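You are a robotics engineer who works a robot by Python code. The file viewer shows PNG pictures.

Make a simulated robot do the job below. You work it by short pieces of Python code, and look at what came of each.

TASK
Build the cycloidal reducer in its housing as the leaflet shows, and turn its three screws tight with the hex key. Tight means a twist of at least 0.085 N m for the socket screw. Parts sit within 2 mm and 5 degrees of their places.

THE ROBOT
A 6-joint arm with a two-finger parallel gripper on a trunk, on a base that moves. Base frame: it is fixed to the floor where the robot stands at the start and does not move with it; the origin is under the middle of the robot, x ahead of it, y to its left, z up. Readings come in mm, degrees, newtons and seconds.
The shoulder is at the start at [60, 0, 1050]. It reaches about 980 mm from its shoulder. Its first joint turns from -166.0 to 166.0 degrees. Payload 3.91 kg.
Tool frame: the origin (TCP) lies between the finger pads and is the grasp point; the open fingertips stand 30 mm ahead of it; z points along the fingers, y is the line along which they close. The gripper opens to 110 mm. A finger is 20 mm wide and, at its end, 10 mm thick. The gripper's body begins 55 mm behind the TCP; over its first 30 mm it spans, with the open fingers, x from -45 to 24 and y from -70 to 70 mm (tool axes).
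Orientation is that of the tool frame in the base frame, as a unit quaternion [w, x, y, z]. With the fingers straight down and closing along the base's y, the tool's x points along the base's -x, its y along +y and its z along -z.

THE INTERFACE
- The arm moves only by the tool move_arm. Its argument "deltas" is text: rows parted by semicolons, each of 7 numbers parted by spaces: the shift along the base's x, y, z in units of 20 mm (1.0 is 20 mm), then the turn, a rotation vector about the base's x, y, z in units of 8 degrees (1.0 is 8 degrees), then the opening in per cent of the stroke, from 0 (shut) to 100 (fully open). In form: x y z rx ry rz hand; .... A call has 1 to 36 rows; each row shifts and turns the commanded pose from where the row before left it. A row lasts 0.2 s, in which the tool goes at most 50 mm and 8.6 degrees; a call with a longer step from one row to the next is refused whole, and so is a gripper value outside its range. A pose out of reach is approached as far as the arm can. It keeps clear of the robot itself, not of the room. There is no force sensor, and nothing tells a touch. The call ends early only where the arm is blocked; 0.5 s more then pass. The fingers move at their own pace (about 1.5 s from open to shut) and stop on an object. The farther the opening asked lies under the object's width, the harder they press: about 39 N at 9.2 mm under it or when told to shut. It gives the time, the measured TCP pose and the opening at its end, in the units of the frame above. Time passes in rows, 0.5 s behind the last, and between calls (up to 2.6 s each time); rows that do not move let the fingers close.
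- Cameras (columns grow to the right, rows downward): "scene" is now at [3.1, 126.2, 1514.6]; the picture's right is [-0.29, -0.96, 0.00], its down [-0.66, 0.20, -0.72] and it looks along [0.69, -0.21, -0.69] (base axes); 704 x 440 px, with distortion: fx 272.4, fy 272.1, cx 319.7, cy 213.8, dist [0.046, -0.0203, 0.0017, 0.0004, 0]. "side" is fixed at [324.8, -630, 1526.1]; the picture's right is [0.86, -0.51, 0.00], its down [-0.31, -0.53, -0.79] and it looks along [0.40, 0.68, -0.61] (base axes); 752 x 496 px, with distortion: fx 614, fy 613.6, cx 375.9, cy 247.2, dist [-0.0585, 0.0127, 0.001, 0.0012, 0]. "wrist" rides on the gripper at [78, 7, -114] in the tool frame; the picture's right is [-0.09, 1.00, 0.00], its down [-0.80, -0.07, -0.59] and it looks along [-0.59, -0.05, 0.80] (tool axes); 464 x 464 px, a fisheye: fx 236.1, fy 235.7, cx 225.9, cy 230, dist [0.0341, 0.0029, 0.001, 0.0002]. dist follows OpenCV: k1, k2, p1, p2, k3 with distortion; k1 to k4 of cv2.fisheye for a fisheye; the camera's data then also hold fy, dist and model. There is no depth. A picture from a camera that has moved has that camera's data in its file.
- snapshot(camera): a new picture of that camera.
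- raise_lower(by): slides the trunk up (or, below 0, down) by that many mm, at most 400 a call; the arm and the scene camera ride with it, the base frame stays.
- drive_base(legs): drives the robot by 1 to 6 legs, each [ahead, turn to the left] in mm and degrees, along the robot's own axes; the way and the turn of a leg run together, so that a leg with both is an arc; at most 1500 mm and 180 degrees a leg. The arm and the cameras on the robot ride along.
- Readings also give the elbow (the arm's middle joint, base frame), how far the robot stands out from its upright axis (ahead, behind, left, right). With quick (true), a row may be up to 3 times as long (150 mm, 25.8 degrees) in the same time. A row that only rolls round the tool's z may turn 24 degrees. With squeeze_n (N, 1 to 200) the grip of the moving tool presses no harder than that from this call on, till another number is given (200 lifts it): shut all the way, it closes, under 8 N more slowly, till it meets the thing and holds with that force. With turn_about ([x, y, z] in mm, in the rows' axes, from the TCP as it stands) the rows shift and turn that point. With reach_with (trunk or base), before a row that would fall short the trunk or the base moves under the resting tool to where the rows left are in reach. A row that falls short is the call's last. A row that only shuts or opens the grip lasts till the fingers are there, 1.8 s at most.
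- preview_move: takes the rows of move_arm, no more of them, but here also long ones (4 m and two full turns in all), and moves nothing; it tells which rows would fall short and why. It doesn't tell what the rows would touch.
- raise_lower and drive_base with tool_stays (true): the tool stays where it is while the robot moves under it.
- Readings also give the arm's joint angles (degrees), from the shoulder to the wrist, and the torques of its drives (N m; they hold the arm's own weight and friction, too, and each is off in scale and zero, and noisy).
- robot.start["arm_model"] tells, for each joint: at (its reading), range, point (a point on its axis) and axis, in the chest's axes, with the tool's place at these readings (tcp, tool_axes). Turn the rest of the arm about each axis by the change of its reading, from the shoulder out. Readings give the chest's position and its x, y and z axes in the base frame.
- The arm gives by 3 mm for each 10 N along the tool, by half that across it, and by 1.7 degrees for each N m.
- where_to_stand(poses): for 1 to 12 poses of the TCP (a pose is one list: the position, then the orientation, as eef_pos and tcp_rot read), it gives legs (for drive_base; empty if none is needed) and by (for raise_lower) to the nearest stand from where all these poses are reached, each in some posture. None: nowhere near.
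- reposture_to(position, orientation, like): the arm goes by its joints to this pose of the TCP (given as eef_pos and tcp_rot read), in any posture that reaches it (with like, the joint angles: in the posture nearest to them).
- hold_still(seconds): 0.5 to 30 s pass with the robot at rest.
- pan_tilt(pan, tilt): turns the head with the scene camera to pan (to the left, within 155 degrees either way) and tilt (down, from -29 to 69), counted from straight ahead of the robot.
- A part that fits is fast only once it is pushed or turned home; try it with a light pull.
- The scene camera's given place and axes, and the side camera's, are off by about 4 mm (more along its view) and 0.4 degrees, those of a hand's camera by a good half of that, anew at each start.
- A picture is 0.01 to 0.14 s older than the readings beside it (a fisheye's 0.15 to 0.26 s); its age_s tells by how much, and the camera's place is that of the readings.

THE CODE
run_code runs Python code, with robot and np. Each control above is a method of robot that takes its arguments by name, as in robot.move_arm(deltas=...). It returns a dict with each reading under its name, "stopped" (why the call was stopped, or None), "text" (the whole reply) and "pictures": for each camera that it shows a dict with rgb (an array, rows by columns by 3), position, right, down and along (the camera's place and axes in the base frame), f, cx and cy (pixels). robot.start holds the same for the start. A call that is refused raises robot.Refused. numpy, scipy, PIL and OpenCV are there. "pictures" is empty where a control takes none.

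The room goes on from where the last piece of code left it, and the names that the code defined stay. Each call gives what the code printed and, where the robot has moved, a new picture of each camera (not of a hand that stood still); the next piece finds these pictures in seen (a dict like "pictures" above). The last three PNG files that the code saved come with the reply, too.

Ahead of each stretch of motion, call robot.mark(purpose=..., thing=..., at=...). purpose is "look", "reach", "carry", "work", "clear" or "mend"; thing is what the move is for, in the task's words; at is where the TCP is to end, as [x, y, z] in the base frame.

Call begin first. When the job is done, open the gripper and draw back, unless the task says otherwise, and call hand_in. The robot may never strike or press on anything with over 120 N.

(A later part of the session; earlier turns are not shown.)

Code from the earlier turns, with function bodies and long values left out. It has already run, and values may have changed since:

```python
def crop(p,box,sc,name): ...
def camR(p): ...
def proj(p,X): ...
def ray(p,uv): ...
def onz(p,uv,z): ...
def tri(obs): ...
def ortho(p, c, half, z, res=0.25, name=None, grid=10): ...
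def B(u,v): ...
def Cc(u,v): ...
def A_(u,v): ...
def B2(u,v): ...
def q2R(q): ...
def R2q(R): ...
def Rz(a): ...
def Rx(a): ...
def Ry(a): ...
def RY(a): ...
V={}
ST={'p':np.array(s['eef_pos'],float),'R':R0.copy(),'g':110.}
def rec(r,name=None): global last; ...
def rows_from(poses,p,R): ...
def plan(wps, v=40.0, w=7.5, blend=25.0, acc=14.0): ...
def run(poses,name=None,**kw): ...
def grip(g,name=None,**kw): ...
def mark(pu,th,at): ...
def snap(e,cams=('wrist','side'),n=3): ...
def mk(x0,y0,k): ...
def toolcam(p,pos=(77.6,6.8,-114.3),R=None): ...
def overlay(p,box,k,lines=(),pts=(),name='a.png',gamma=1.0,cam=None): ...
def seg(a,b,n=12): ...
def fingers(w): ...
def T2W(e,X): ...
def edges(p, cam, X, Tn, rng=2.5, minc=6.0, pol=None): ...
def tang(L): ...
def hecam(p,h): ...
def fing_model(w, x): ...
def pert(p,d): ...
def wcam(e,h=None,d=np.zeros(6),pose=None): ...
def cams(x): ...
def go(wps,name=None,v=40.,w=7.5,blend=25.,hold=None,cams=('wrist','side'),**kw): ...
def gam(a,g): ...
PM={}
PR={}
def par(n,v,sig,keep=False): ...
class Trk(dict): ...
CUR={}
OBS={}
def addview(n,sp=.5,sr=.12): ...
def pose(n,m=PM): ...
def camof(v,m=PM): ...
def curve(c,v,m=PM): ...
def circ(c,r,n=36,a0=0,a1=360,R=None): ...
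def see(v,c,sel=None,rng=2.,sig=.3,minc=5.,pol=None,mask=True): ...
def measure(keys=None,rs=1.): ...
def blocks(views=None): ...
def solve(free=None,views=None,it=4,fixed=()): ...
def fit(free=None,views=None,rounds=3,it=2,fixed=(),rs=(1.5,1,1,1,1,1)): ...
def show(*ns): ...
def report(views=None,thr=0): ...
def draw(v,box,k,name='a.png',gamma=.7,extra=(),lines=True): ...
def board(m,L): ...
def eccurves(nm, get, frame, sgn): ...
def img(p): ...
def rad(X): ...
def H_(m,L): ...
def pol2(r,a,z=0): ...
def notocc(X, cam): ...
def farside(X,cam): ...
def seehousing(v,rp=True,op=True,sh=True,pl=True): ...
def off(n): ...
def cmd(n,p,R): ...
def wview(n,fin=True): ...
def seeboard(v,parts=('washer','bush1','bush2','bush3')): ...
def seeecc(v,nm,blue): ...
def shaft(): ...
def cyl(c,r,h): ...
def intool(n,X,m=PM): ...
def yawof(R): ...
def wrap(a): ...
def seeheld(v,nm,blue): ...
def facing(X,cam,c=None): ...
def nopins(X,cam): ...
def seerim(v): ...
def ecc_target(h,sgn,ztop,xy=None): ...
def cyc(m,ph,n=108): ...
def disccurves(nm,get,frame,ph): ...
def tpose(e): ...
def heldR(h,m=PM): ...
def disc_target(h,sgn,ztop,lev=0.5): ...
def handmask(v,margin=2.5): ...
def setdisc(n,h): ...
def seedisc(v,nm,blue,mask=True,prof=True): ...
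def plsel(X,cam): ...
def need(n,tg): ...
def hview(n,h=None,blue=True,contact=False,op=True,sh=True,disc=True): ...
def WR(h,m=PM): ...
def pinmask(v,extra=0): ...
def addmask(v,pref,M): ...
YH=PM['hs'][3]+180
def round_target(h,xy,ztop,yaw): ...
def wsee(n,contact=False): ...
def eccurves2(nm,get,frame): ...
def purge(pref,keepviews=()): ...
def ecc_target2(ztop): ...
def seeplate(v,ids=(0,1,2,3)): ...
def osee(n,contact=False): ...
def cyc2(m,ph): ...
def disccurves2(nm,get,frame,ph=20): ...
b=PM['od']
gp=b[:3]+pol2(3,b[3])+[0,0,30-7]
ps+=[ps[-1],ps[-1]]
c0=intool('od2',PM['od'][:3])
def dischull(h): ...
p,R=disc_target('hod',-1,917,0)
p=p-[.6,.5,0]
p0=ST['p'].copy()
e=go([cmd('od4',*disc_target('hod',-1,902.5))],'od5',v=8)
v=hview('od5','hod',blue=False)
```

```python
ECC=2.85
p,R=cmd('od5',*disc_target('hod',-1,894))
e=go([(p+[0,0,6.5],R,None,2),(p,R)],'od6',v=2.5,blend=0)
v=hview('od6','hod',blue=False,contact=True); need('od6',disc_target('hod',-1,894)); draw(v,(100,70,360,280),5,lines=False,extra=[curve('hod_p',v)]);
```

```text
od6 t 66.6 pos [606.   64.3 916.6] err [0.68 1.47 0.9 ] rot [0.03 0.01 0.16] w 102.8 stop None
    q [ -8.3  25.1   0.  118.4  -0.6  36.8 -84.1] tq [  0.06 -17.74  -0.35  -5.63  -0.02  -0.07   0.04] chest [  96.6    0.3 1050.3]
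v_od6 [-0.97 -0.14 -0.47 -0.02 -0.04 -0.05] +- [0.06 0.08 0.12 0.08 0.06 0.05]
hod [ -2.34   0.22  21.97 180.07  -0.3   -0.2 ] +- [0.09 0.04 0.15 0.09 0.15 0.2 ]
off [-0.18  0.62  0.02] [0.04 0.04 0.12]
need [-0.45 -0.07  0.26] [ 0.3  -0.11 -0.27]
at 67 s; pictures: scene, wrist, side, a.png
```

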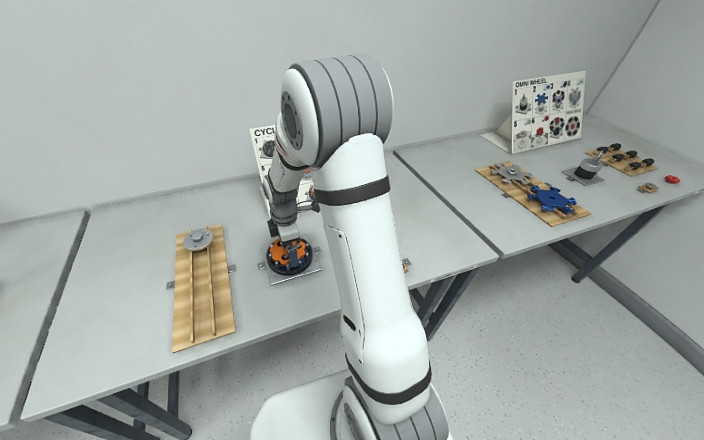

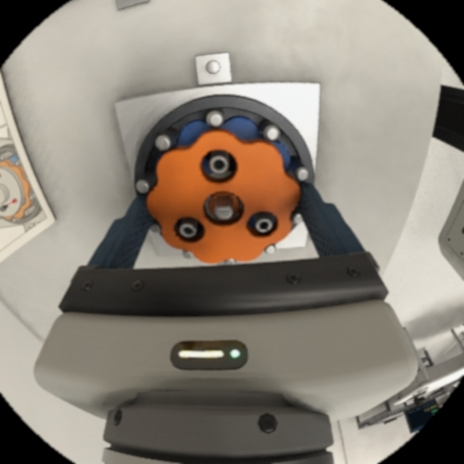

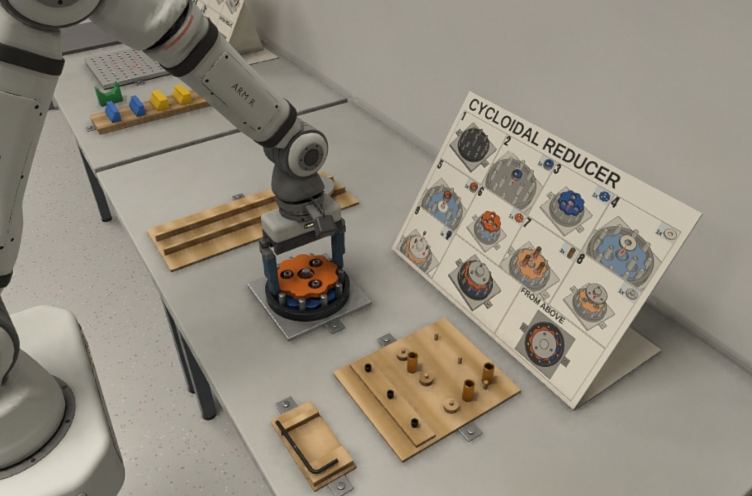

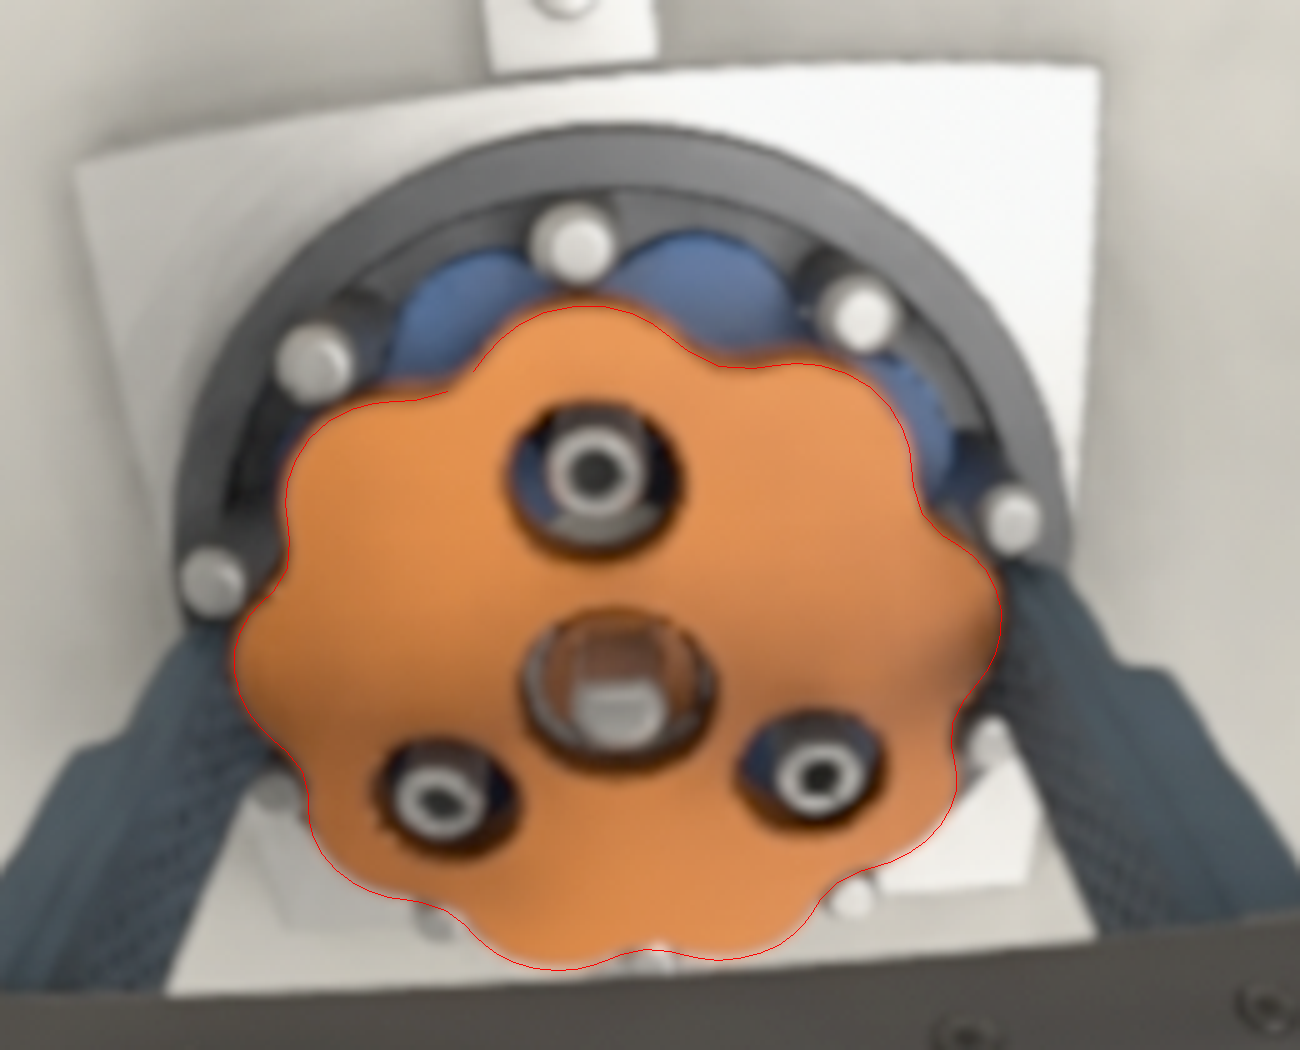

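```python
p=ST['p']+[-.2,0,0]; p[2]=887.6+22
ps=plan([(p,)],v=2.5); ps+=[ps[-1]]
run(ps)
mark('clear','orange disc',p+[0,0,35])
e=run([(p,ST['R'],110.),(p,ST['R'],110.)],'od7'); e['pics']={}; snap(e)
v=hview('od7')
par('odp',np.r_[H_(PM,(-3,0,-9.5)),PM['hs'][3],0,0],[2,2,5,3,4,4]); disccurves2('odp',lambda m:(m['odp'][:3],WR('odp',m)),'w')
ZLOW=-9; seedisc(v,'odp',0); addmask(v,'odp',pinmask(v))
fit(free=['odp'],views=['od7'],rounds=4,rs=(2,1.5,1,1)); show('odp'); print((PM['odp'][:3]-PM['hs'][:3])@Rz(PM['hs'][3]))
draw(v,(100,70,360,280),5); 
v=('od7','side'); draw(v,(340,310,520,430),7,'c.png',lines=False,extra=[curve(c,v) for c in ('bush2','bush3','bush4')]);
```

```text
None t 67.5 pos [605.   64.7 910.6] err [-0.12  1.87  1.  ] rot [0.03 0.01 0.16] w 102.8 stop None
    q [ -8.3  25.7   0.  118.5  -0.6  36.1 -84.1] tq [  0.36 -16.28  -0.23  -5.78   0.12  -0.22   0.  ] chest [  96.4    0.3 1050.4]
od7 t 68.3 pos [605.4  63.2 909.8] err [0.28 0.37 0.2 ] rot [0.11 0.1  0.08] w 110.1 stop None
    q [ -8.3  25.8   0.  118.6  -0.5  35.9 -84.2] tq [  0.05 -17.22  -0.24  -5.52  -0.08   0.04   0.08] chest [  96.6    0.3 1050.3]
v_od7 [ 0.57  0.7  -0.42 -0.01  0.04 -0.  ] +- [0.04 0.06 0.08 0.07 0.06 0.04]
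off [ 0.53  0.57 -0.1 ] [0.1  0.02 0.08]
odp [604.85  65.37 888.83 -87.17   0.08  -0.16] +- [0.04 0.09 0.15 0.09 0.21 0.15]
[-2.52  0.52 -9.29]
at 68 s; pictures: scene, wrist, side, a.png, c.png
```

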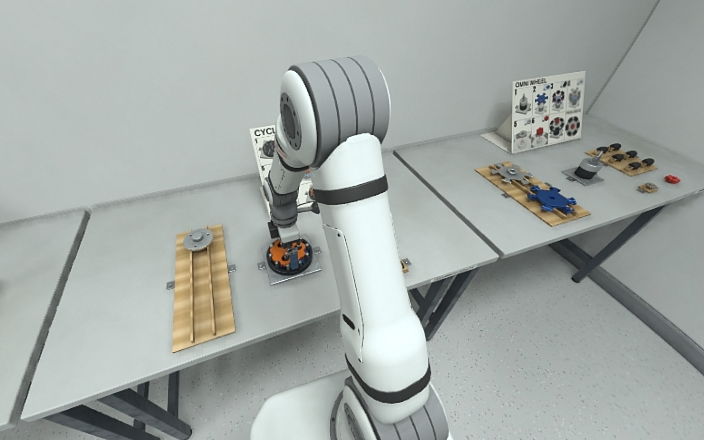

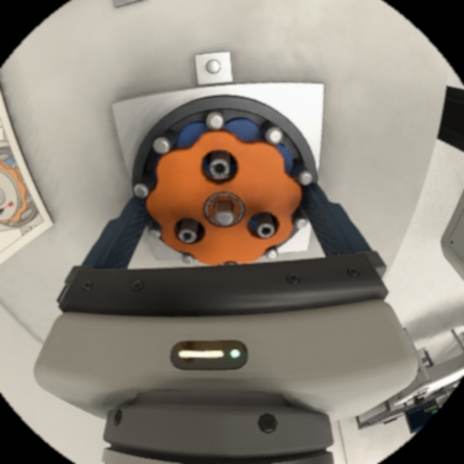

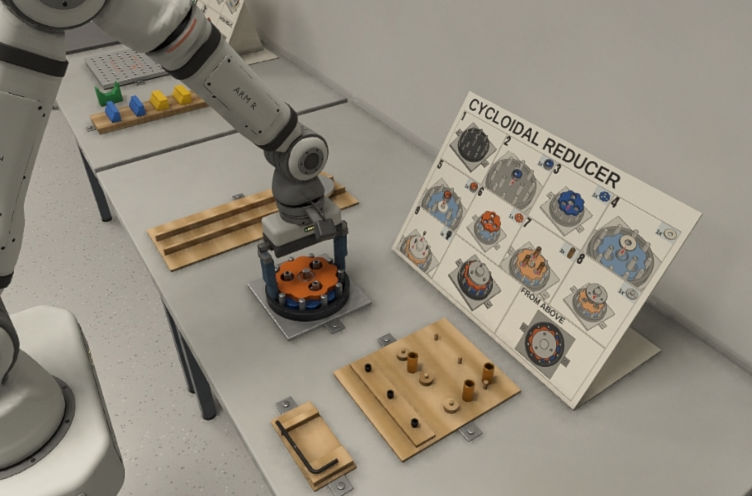

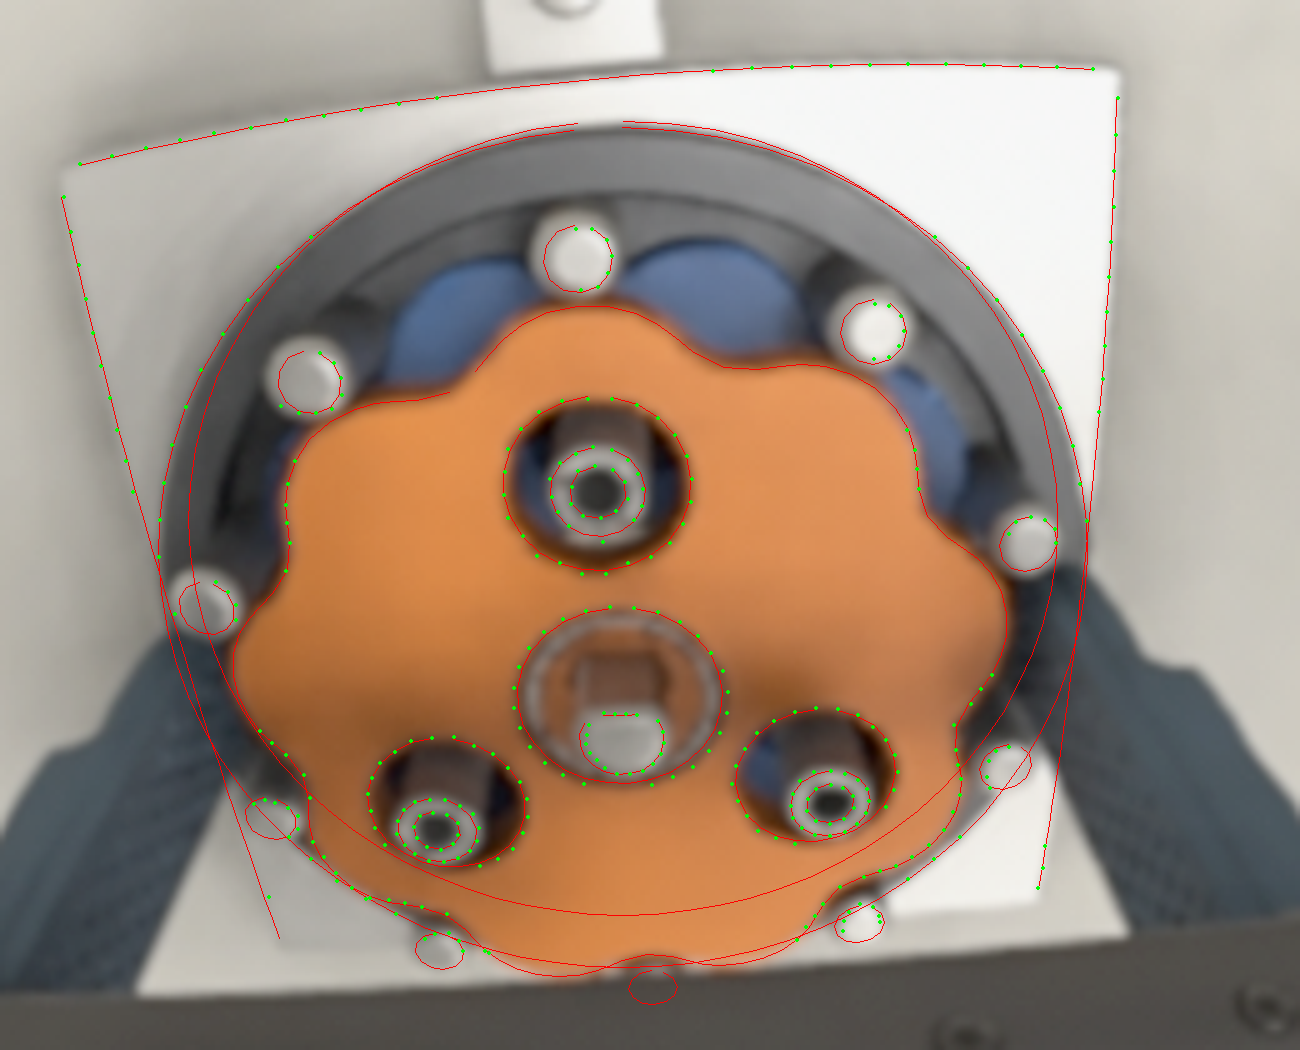

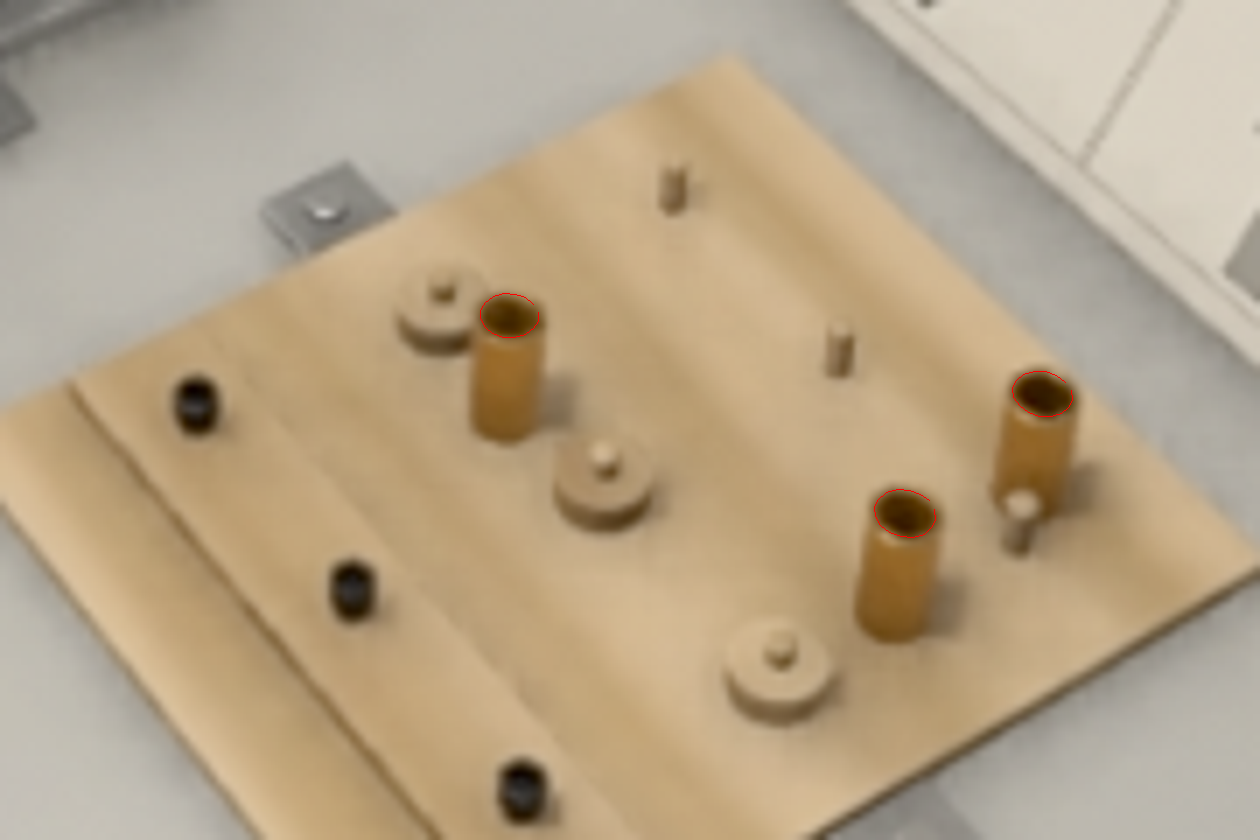

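```python
def bush_reach(nm,tag,others,lift):
    b=PM[nm]; p0=ST['p'].copy(); mark('reach','bush',(*b[:2],905))
    up=p0+[0,0,lift]; d=b[:2]-p0[:2]; d/=np.linalg.norm(d)
    e=go([(up,None,None,20),(np.r_[p0[:2]+d*45,955],RY(YH),27),(np.r_[b[:2]-d*6,950],),(np.r_[b[:2]-[.3,.7],924],None,None,16)],tag+'1',blend=20)
    n=tag+'1'; wview(n); v=(n,'wrist'); seeboard(v,others); 
    fit(free=['v_'+n],views=[n]); see(v,nm,pol=(-.7,-.3,0),minc=3,sig=.4,rng=2); PR[nm]=(np.r_[PM[nm][:2],885.5],np.array([2,2,.15]))
    old=PM[nm].copy(); fit(free=[nm],views=[n]); print(nm,PM[nm],'moved',PM[nm]-old,'n',OBS[(v,nm)]['ok'].sum(),off(n)); return v
def bush_grip(nm,tag,others):
    b=PM[nm]; p,R=cmd(tag+'1',np.r_[b[:2],b[2]+30-10],RY(YH))
    ps=plan([(p,R)],v=8); ps+=[ps[-1],(p,R,0.)]
    n=tag+'2'; e=run(ps,n,squeeze_n=18); e['pics']={}; snap(e)
    wview(n); v=(n,'wrist'); seeboard(v,others); fit(free=['v_'+n],views=[n]); c0=intool(n,b); print(off(n),c0)
    par('hu',np.r_[c0[0],.15,c0[2],0,0,0],[1,.25,.25,1e-3,.5,3]); bsee(n); return v
par('bo',[7.6,30.6],[.4,.5])
def hbx(m,X): return np.array(X,float)@heldR('hu',m).T+m['hu'][:3]
CUR['hu_i']=(lambda m,e:hbx(m,circ((0,0,0),m['bur'][0],20)),'t')
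CUR['hu_b']=(lambda m,e:hbx(m,circ((0,0,-m['bo'][1]),m['bo'][0],14,115,245)),'t')
CUR['hu_l']=(lambda m,e:hbx(m,seg((0,m['bo'][0],-12),(0,m['bo'][0],-28),8)),'t')
CUR['hu_r']=(lambda m,e:hbx(m,seg((0,-m['bo'][0],-28),(0,-m['bo'][0],-12),8)),'t')
def bsee(n,free=('hu',)):
    v=(n,'wrist'); see(v,'hu_i',pol=(-.7,-.3,0),minc=2,sig=.3,mask=False); see(v,'hu_b',minc=2,sig=.4,mask=False)
    fit(free=list(free),views=[n]); show(*free)
v=bush_reach('bush4','ba',('bush2','bush3'),32)
draw(v,(165,140,285,260),10);
```

```text
ba1 t 70.8 pos [ 659.3 -156.9  926.4] err [-0.47  2.06  2.4 ] rot [ 0.33 -0.15  0.22] w 26.9 stop None
    q [  17.5   31.7    0.   104.2    0.5   44.  -110.8] tq [  0.14 -19.32  -0.12  -6.83  -0.1   -0.11   0.08] chest [  96.5    0.3 1050.4]
bush4 [ 660.53 -157.32  885.51] moved [ 0.46  0.93 -0.33] n 6 (array([-0.46,  0.42,  2.02]), array([ 0.23, -0.13,  0.28]))
at 71 s; pictures: scene, wrist, side, a.png
```

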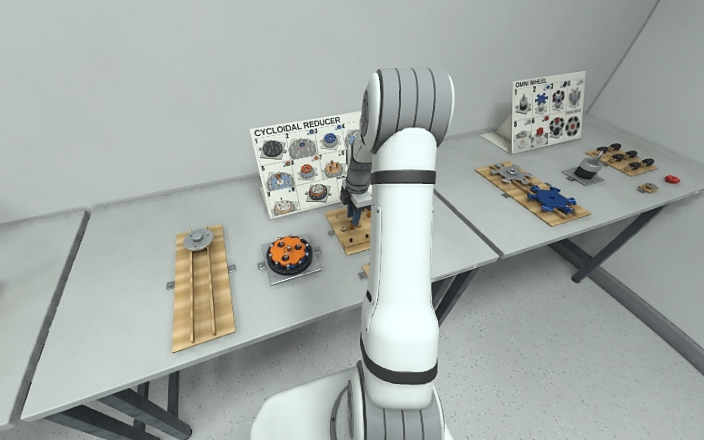

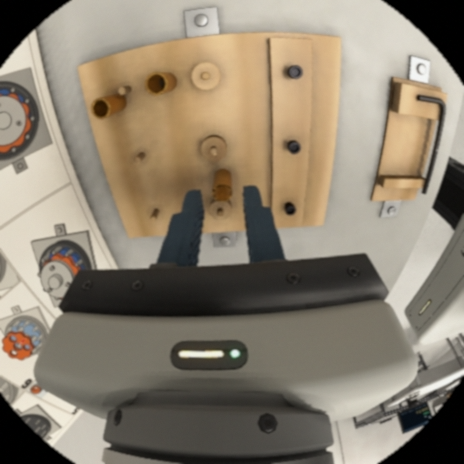

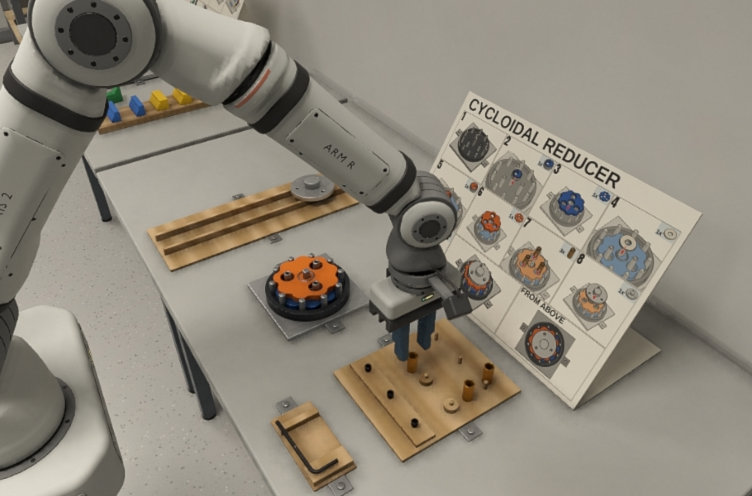

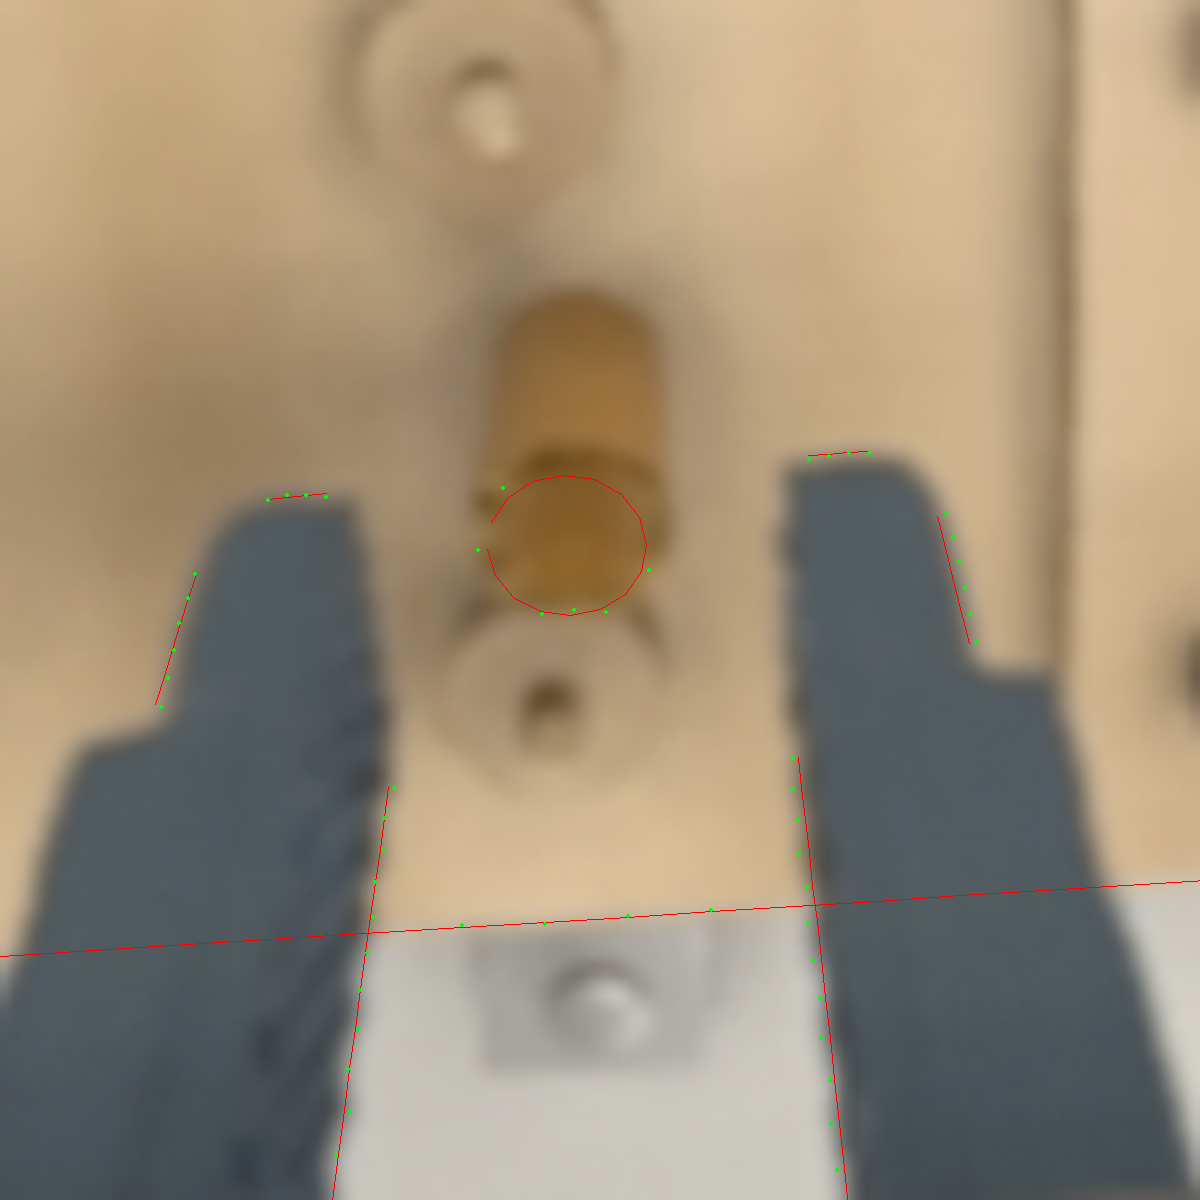

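```python
def silcurves(nm,get,frame,az,r,L):
    # outline of an upright cylinder seen from azimuth az (in its own axes); origin at the top
    def wr_(f):
        if frame=='w': return lambda m:(lambda c,R:f(m)@R.T+c)(*get(m))
        return lambda m,e:(lambda c,R:f(m)@R.T+c)(*get(m))
    CUR[nm+'_b']=(wr_(lambda m:circ((0,0,-L(m)),r(m),12,az-65,az+65)),frame)
    CUR[nm+'_t']=(wr_(lambda m:circ((0,0,0),r(m),12,az+115,az+245)),frame)
    CUR[nm+'_l']=(wr_(lambda m:seg(pol2(r(m),az+88,-L(m)*.9),pol2(r(m),az+88,-L(m)*.1),12)),frame)
    CUR[nm+'_r']=(wr_(lambda m:seg(pol2(r(m),az-88,-L(m)*.1),pol2(r(m),az-88,-L(m)*.9),12)),frame)
def seesil(v,nm,pol,minc=2,sig=.35,rng=1.8,mask=True,parts='btlr'):
    for c in parts: see(v,nm+'_'+c,pol=pol,minc=minc,sig=sig,rng=rng,mask=mask)
def bush_sil(v,nm):
    d=camof(v)['position']-PM[nm]; k=nm+v[0]+v[1]
    silcurves(k,lambda m:(m[nm],np.eye(3)),'w',np.degrees(np.arctan2(d[1],d[0])),lambda m:m['bo'][0],lambda m:m['bo'][1]); seesil(v,k,(0,0,-1))
del OBS[(('ba1','wrist'),'bush4')]
for vv in [('ba1','wrist'),('oe1','wrist')]:
    for nm in ('bush2','bush3','bush4'): bush_sil(vv,nm)
PR['bush4']=(np.array([660,-158,885.5]),np.array([2,2,.15]))
fit(free=['bush2','bush3','bush4','bo']); show('bush2','bush3','bush4','bo')
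silcurves('hu',lambda m:(m['hu'][:3],heldR('hu',m)),'t',180-5,lambda m:m['bo'][0],lambda m:m['bo'][1])
def bsee(n,free=('hu',),pol=(0,0,-1)):
    v=(n,'wrist'); seesil(v,'hu',pol,mask=False)
    for c in 'lr': OBS[(v,'hu_'+c)]['sel']=lambda X,cam:X[:,2]<X[:,2].min()+13
    OBS[(v,'hu_t')]['sel']=np.abs(np.arange(12)-5.5)<3.6
    fit(free=list(free),views=[n]); show(*free)
def bush_reach(nm,tag,others,lift):
    b=PM[nm]; p0=ST['p'].copy(); mark('reach','bush',(*b[:2],905))
    up=p0+[0,0,lift]; d=b[:2]-p0[:2]; d/=np.linalg.norm(d)
    e=go([(up,None,None,20),(np.r_[p0[:2]+d*45,955],RY(YH),27),(np.r_[b[:2]-d*6,950],),(np.r_[b[:2]-[0,.7],924],None,None,16)],tag+'1',blend=20)
    n=tag+'1'; wview(n); v=(n,'wrist'); seeboard(v,others); 
    fit(free=['v_'+n],views=[n]); bush_sil(v,nm); PR[nm]=(np.r_[PM[nm][:2],885.5],np.array([1,1,.15]))
    old=PM[nm].copy(); fit(free=[nm],views=[n]); print(nm,PM[nm],'moved',PM[nm]-old,off(n)); return v
draw(('ba1','wrist'),(165,140,285,260),10,'b.png')
v=bush_grip('bush4','ba',('bush2','bush3')); draw(v,(165,140,285,260),10);
```

```text
bush2 [ 738.24 -228.12  885.27] +- [0.06 0.03 0.12]
bush3 [ 697.2  -237.88  885.49] +- [0.03 0.03 0.08]
bush4 [ 660.23 -158.64  885.53] +- [0.04 0.1  0.12]
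bo [ 7.45 29.68] +- [0.02 0.16]
ba2 t 73.1 pos [ 661.2 -157.   902.7] err [ 0.51  2.06 -0.82] rot [0.06 0.02 0.01] w 14.0 stop None
    q [  17.3   34.     0.   104.5   -0.3   41.6 -109.4] tq [ -0.18 -19.78  -0.04  -6.54  -0.06   0.02   0.08] chest [  96.5    0.3 1050.4]
(array([0.11, 0.65, 0.05]), array([ 0.09, -0.11, -0.01])) [ 0.16  0.57 18.03]
hu [ 0.06  0.19 18.08  0.    0.33 -0.26] +- [0.22 0.15 0.25 0.   0.36 0.44]
at 73 s; pictures: scene, wrist, side, b.png, a.png
```

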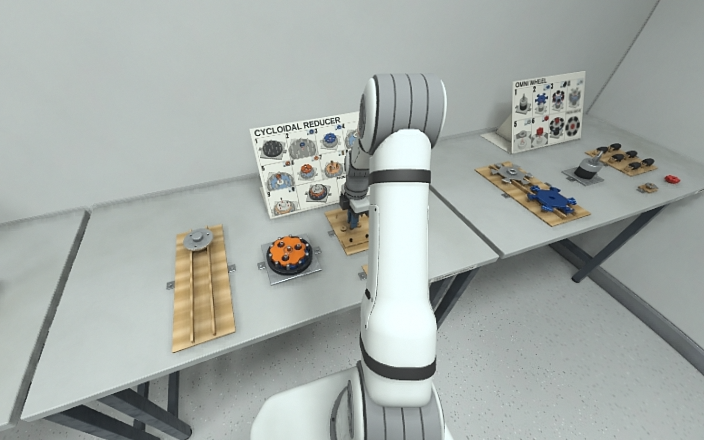

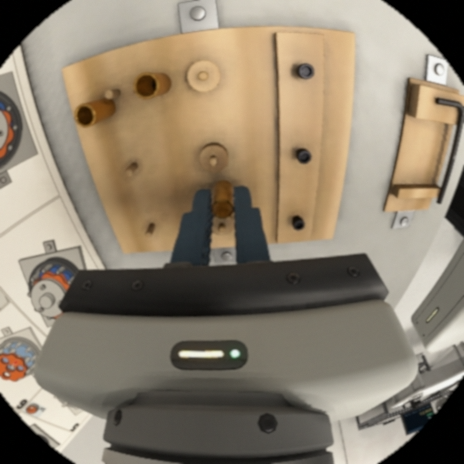

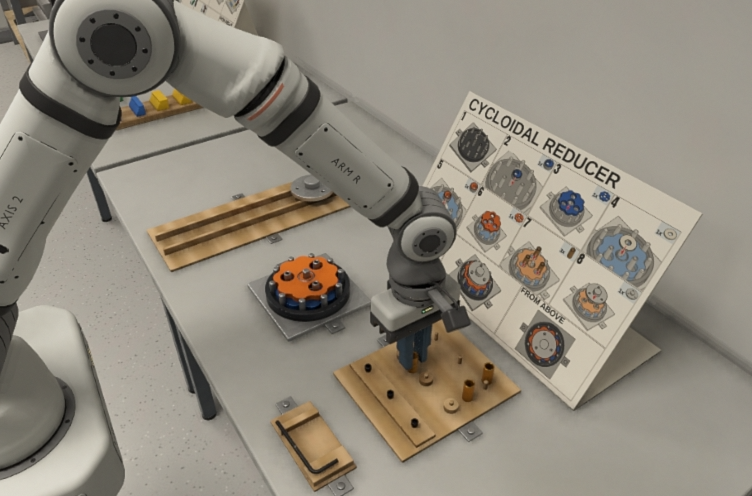

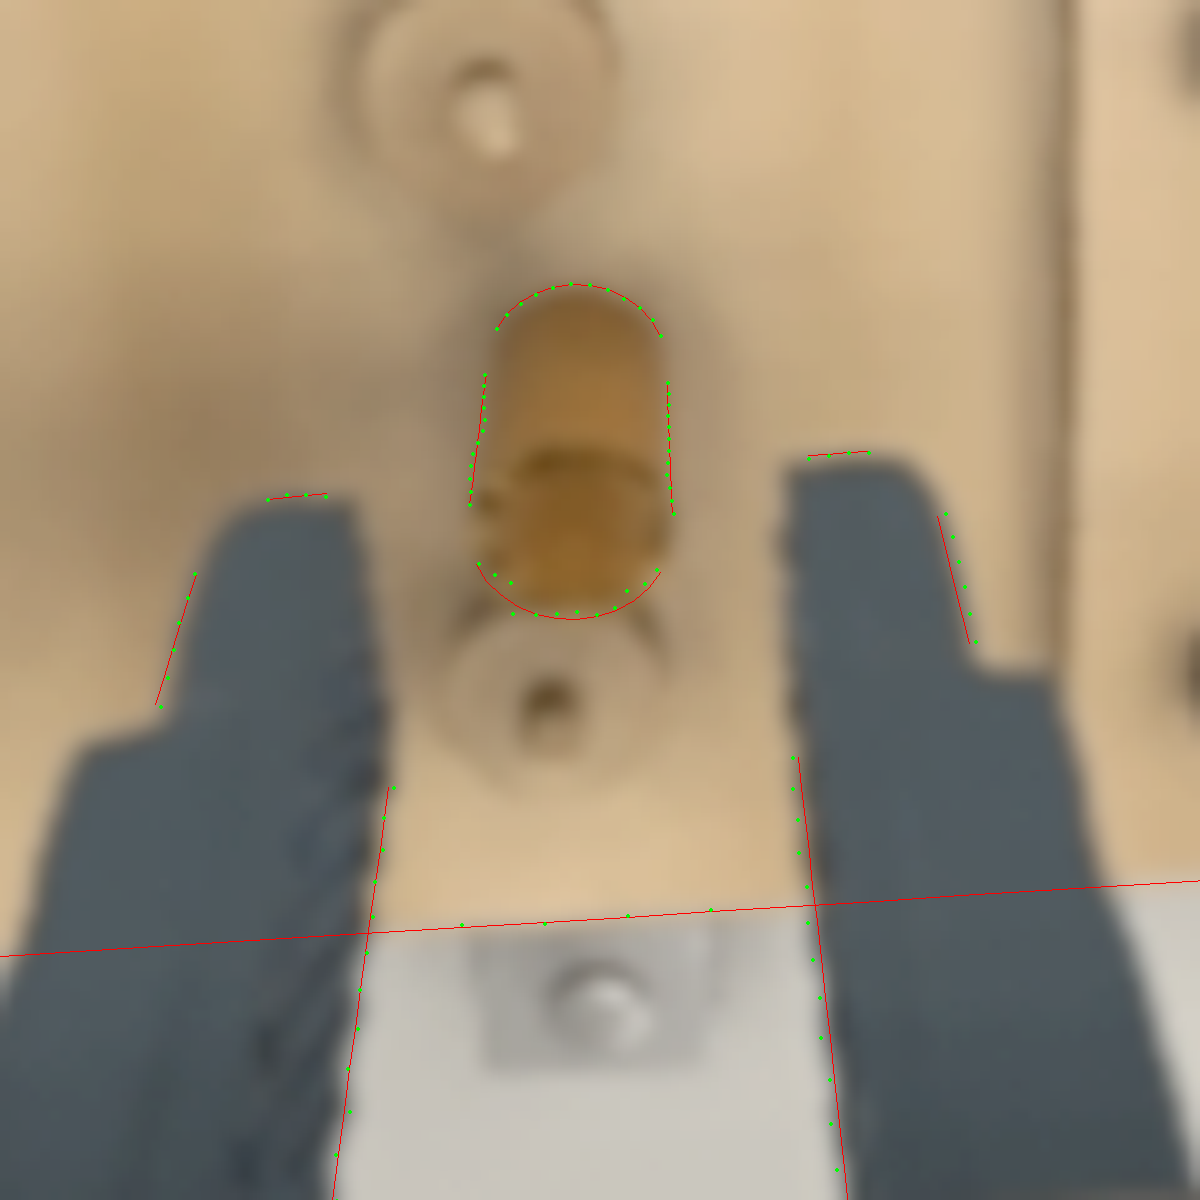

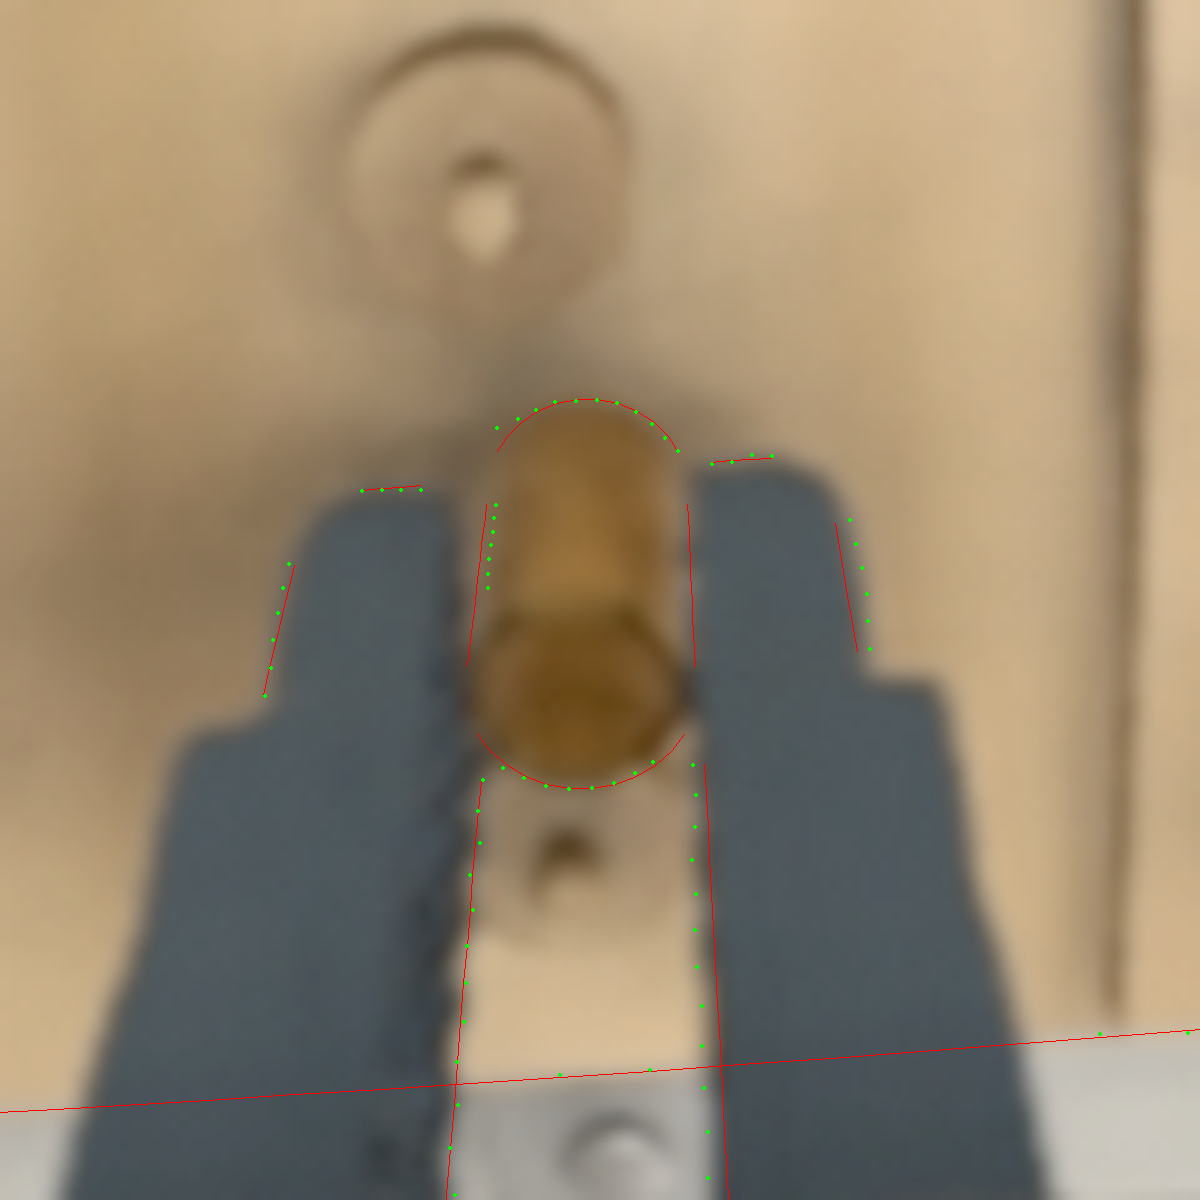

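```python
def pin(i): return H_(PM,pol2(30.05,120*i))
def bush_target(i,zbot):
    R=RY(YH); c=pin(i); c[2]=zbot; 
    return c-R@hbx(PM,[(0,0,-30)])[0],R
def bush_carry(i,tag):
    p,R=bush_target(i,901.5); p=p-[.1,.5,0]; mark('carry','bush',(*p[:2],916))
    p0=ST['p'].copy(); d=p-p0; d[2]=0; d/=np.linalg.norm(d)
    n=tag+'3'; e=go([(p0+[0,0,38],None,None,18),(np.r_[(p0+d*30)[:2],972],),(p-d*12+[0,0,20],R),(p,R,None,9)],n,blend=22)
    V[n]['held']=[cyl(PM['hu'][:3],7.6,30)]; v=hview(n); need(n,bush_target(i,901.5)); return v
v=bush_carry(1,'ba')
ex=[curve('hu_'+c,v) for c in 'btlr']
draw(v,(130,70,360,270),5.5,extra=ex); draw(v,(185,160,265,240),14,'b.png',extra=ex,lines=False); draw((v[0],'side'),(280,215,350,295),14,'c.png',lines=False,extra=[curve('op1',v)]);
```

```text
ba3 t 76.0 pos [630.6  81.5 949.8] err [0.59 3.02 0.22] rot [ 0.17 -0.16  0.14] w 14.0 stop None
    q [ -9.7  24.3   0.  112.4   0.1  43.3 -83.3] tq [ -0.02 -17.18  -0.19  -6.76  -0.02   0.01   0.06] chest [  96.7    0.3 1050.3]
v_ba3 [-0.28 -0.18  1.19 -0.15  0.03  0.05] +- [0.1  0.11 0.13 0.07 0.06 0.05]
off [0.24 1.96 1.81] [ 0.06 -0.11  0.24]
need [-0.14 -1.46 -1.81] [-0.06  0.11 -0.24]
at 76 s; pictures: scene, wrist, side, a.png, b.png, c.png
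```

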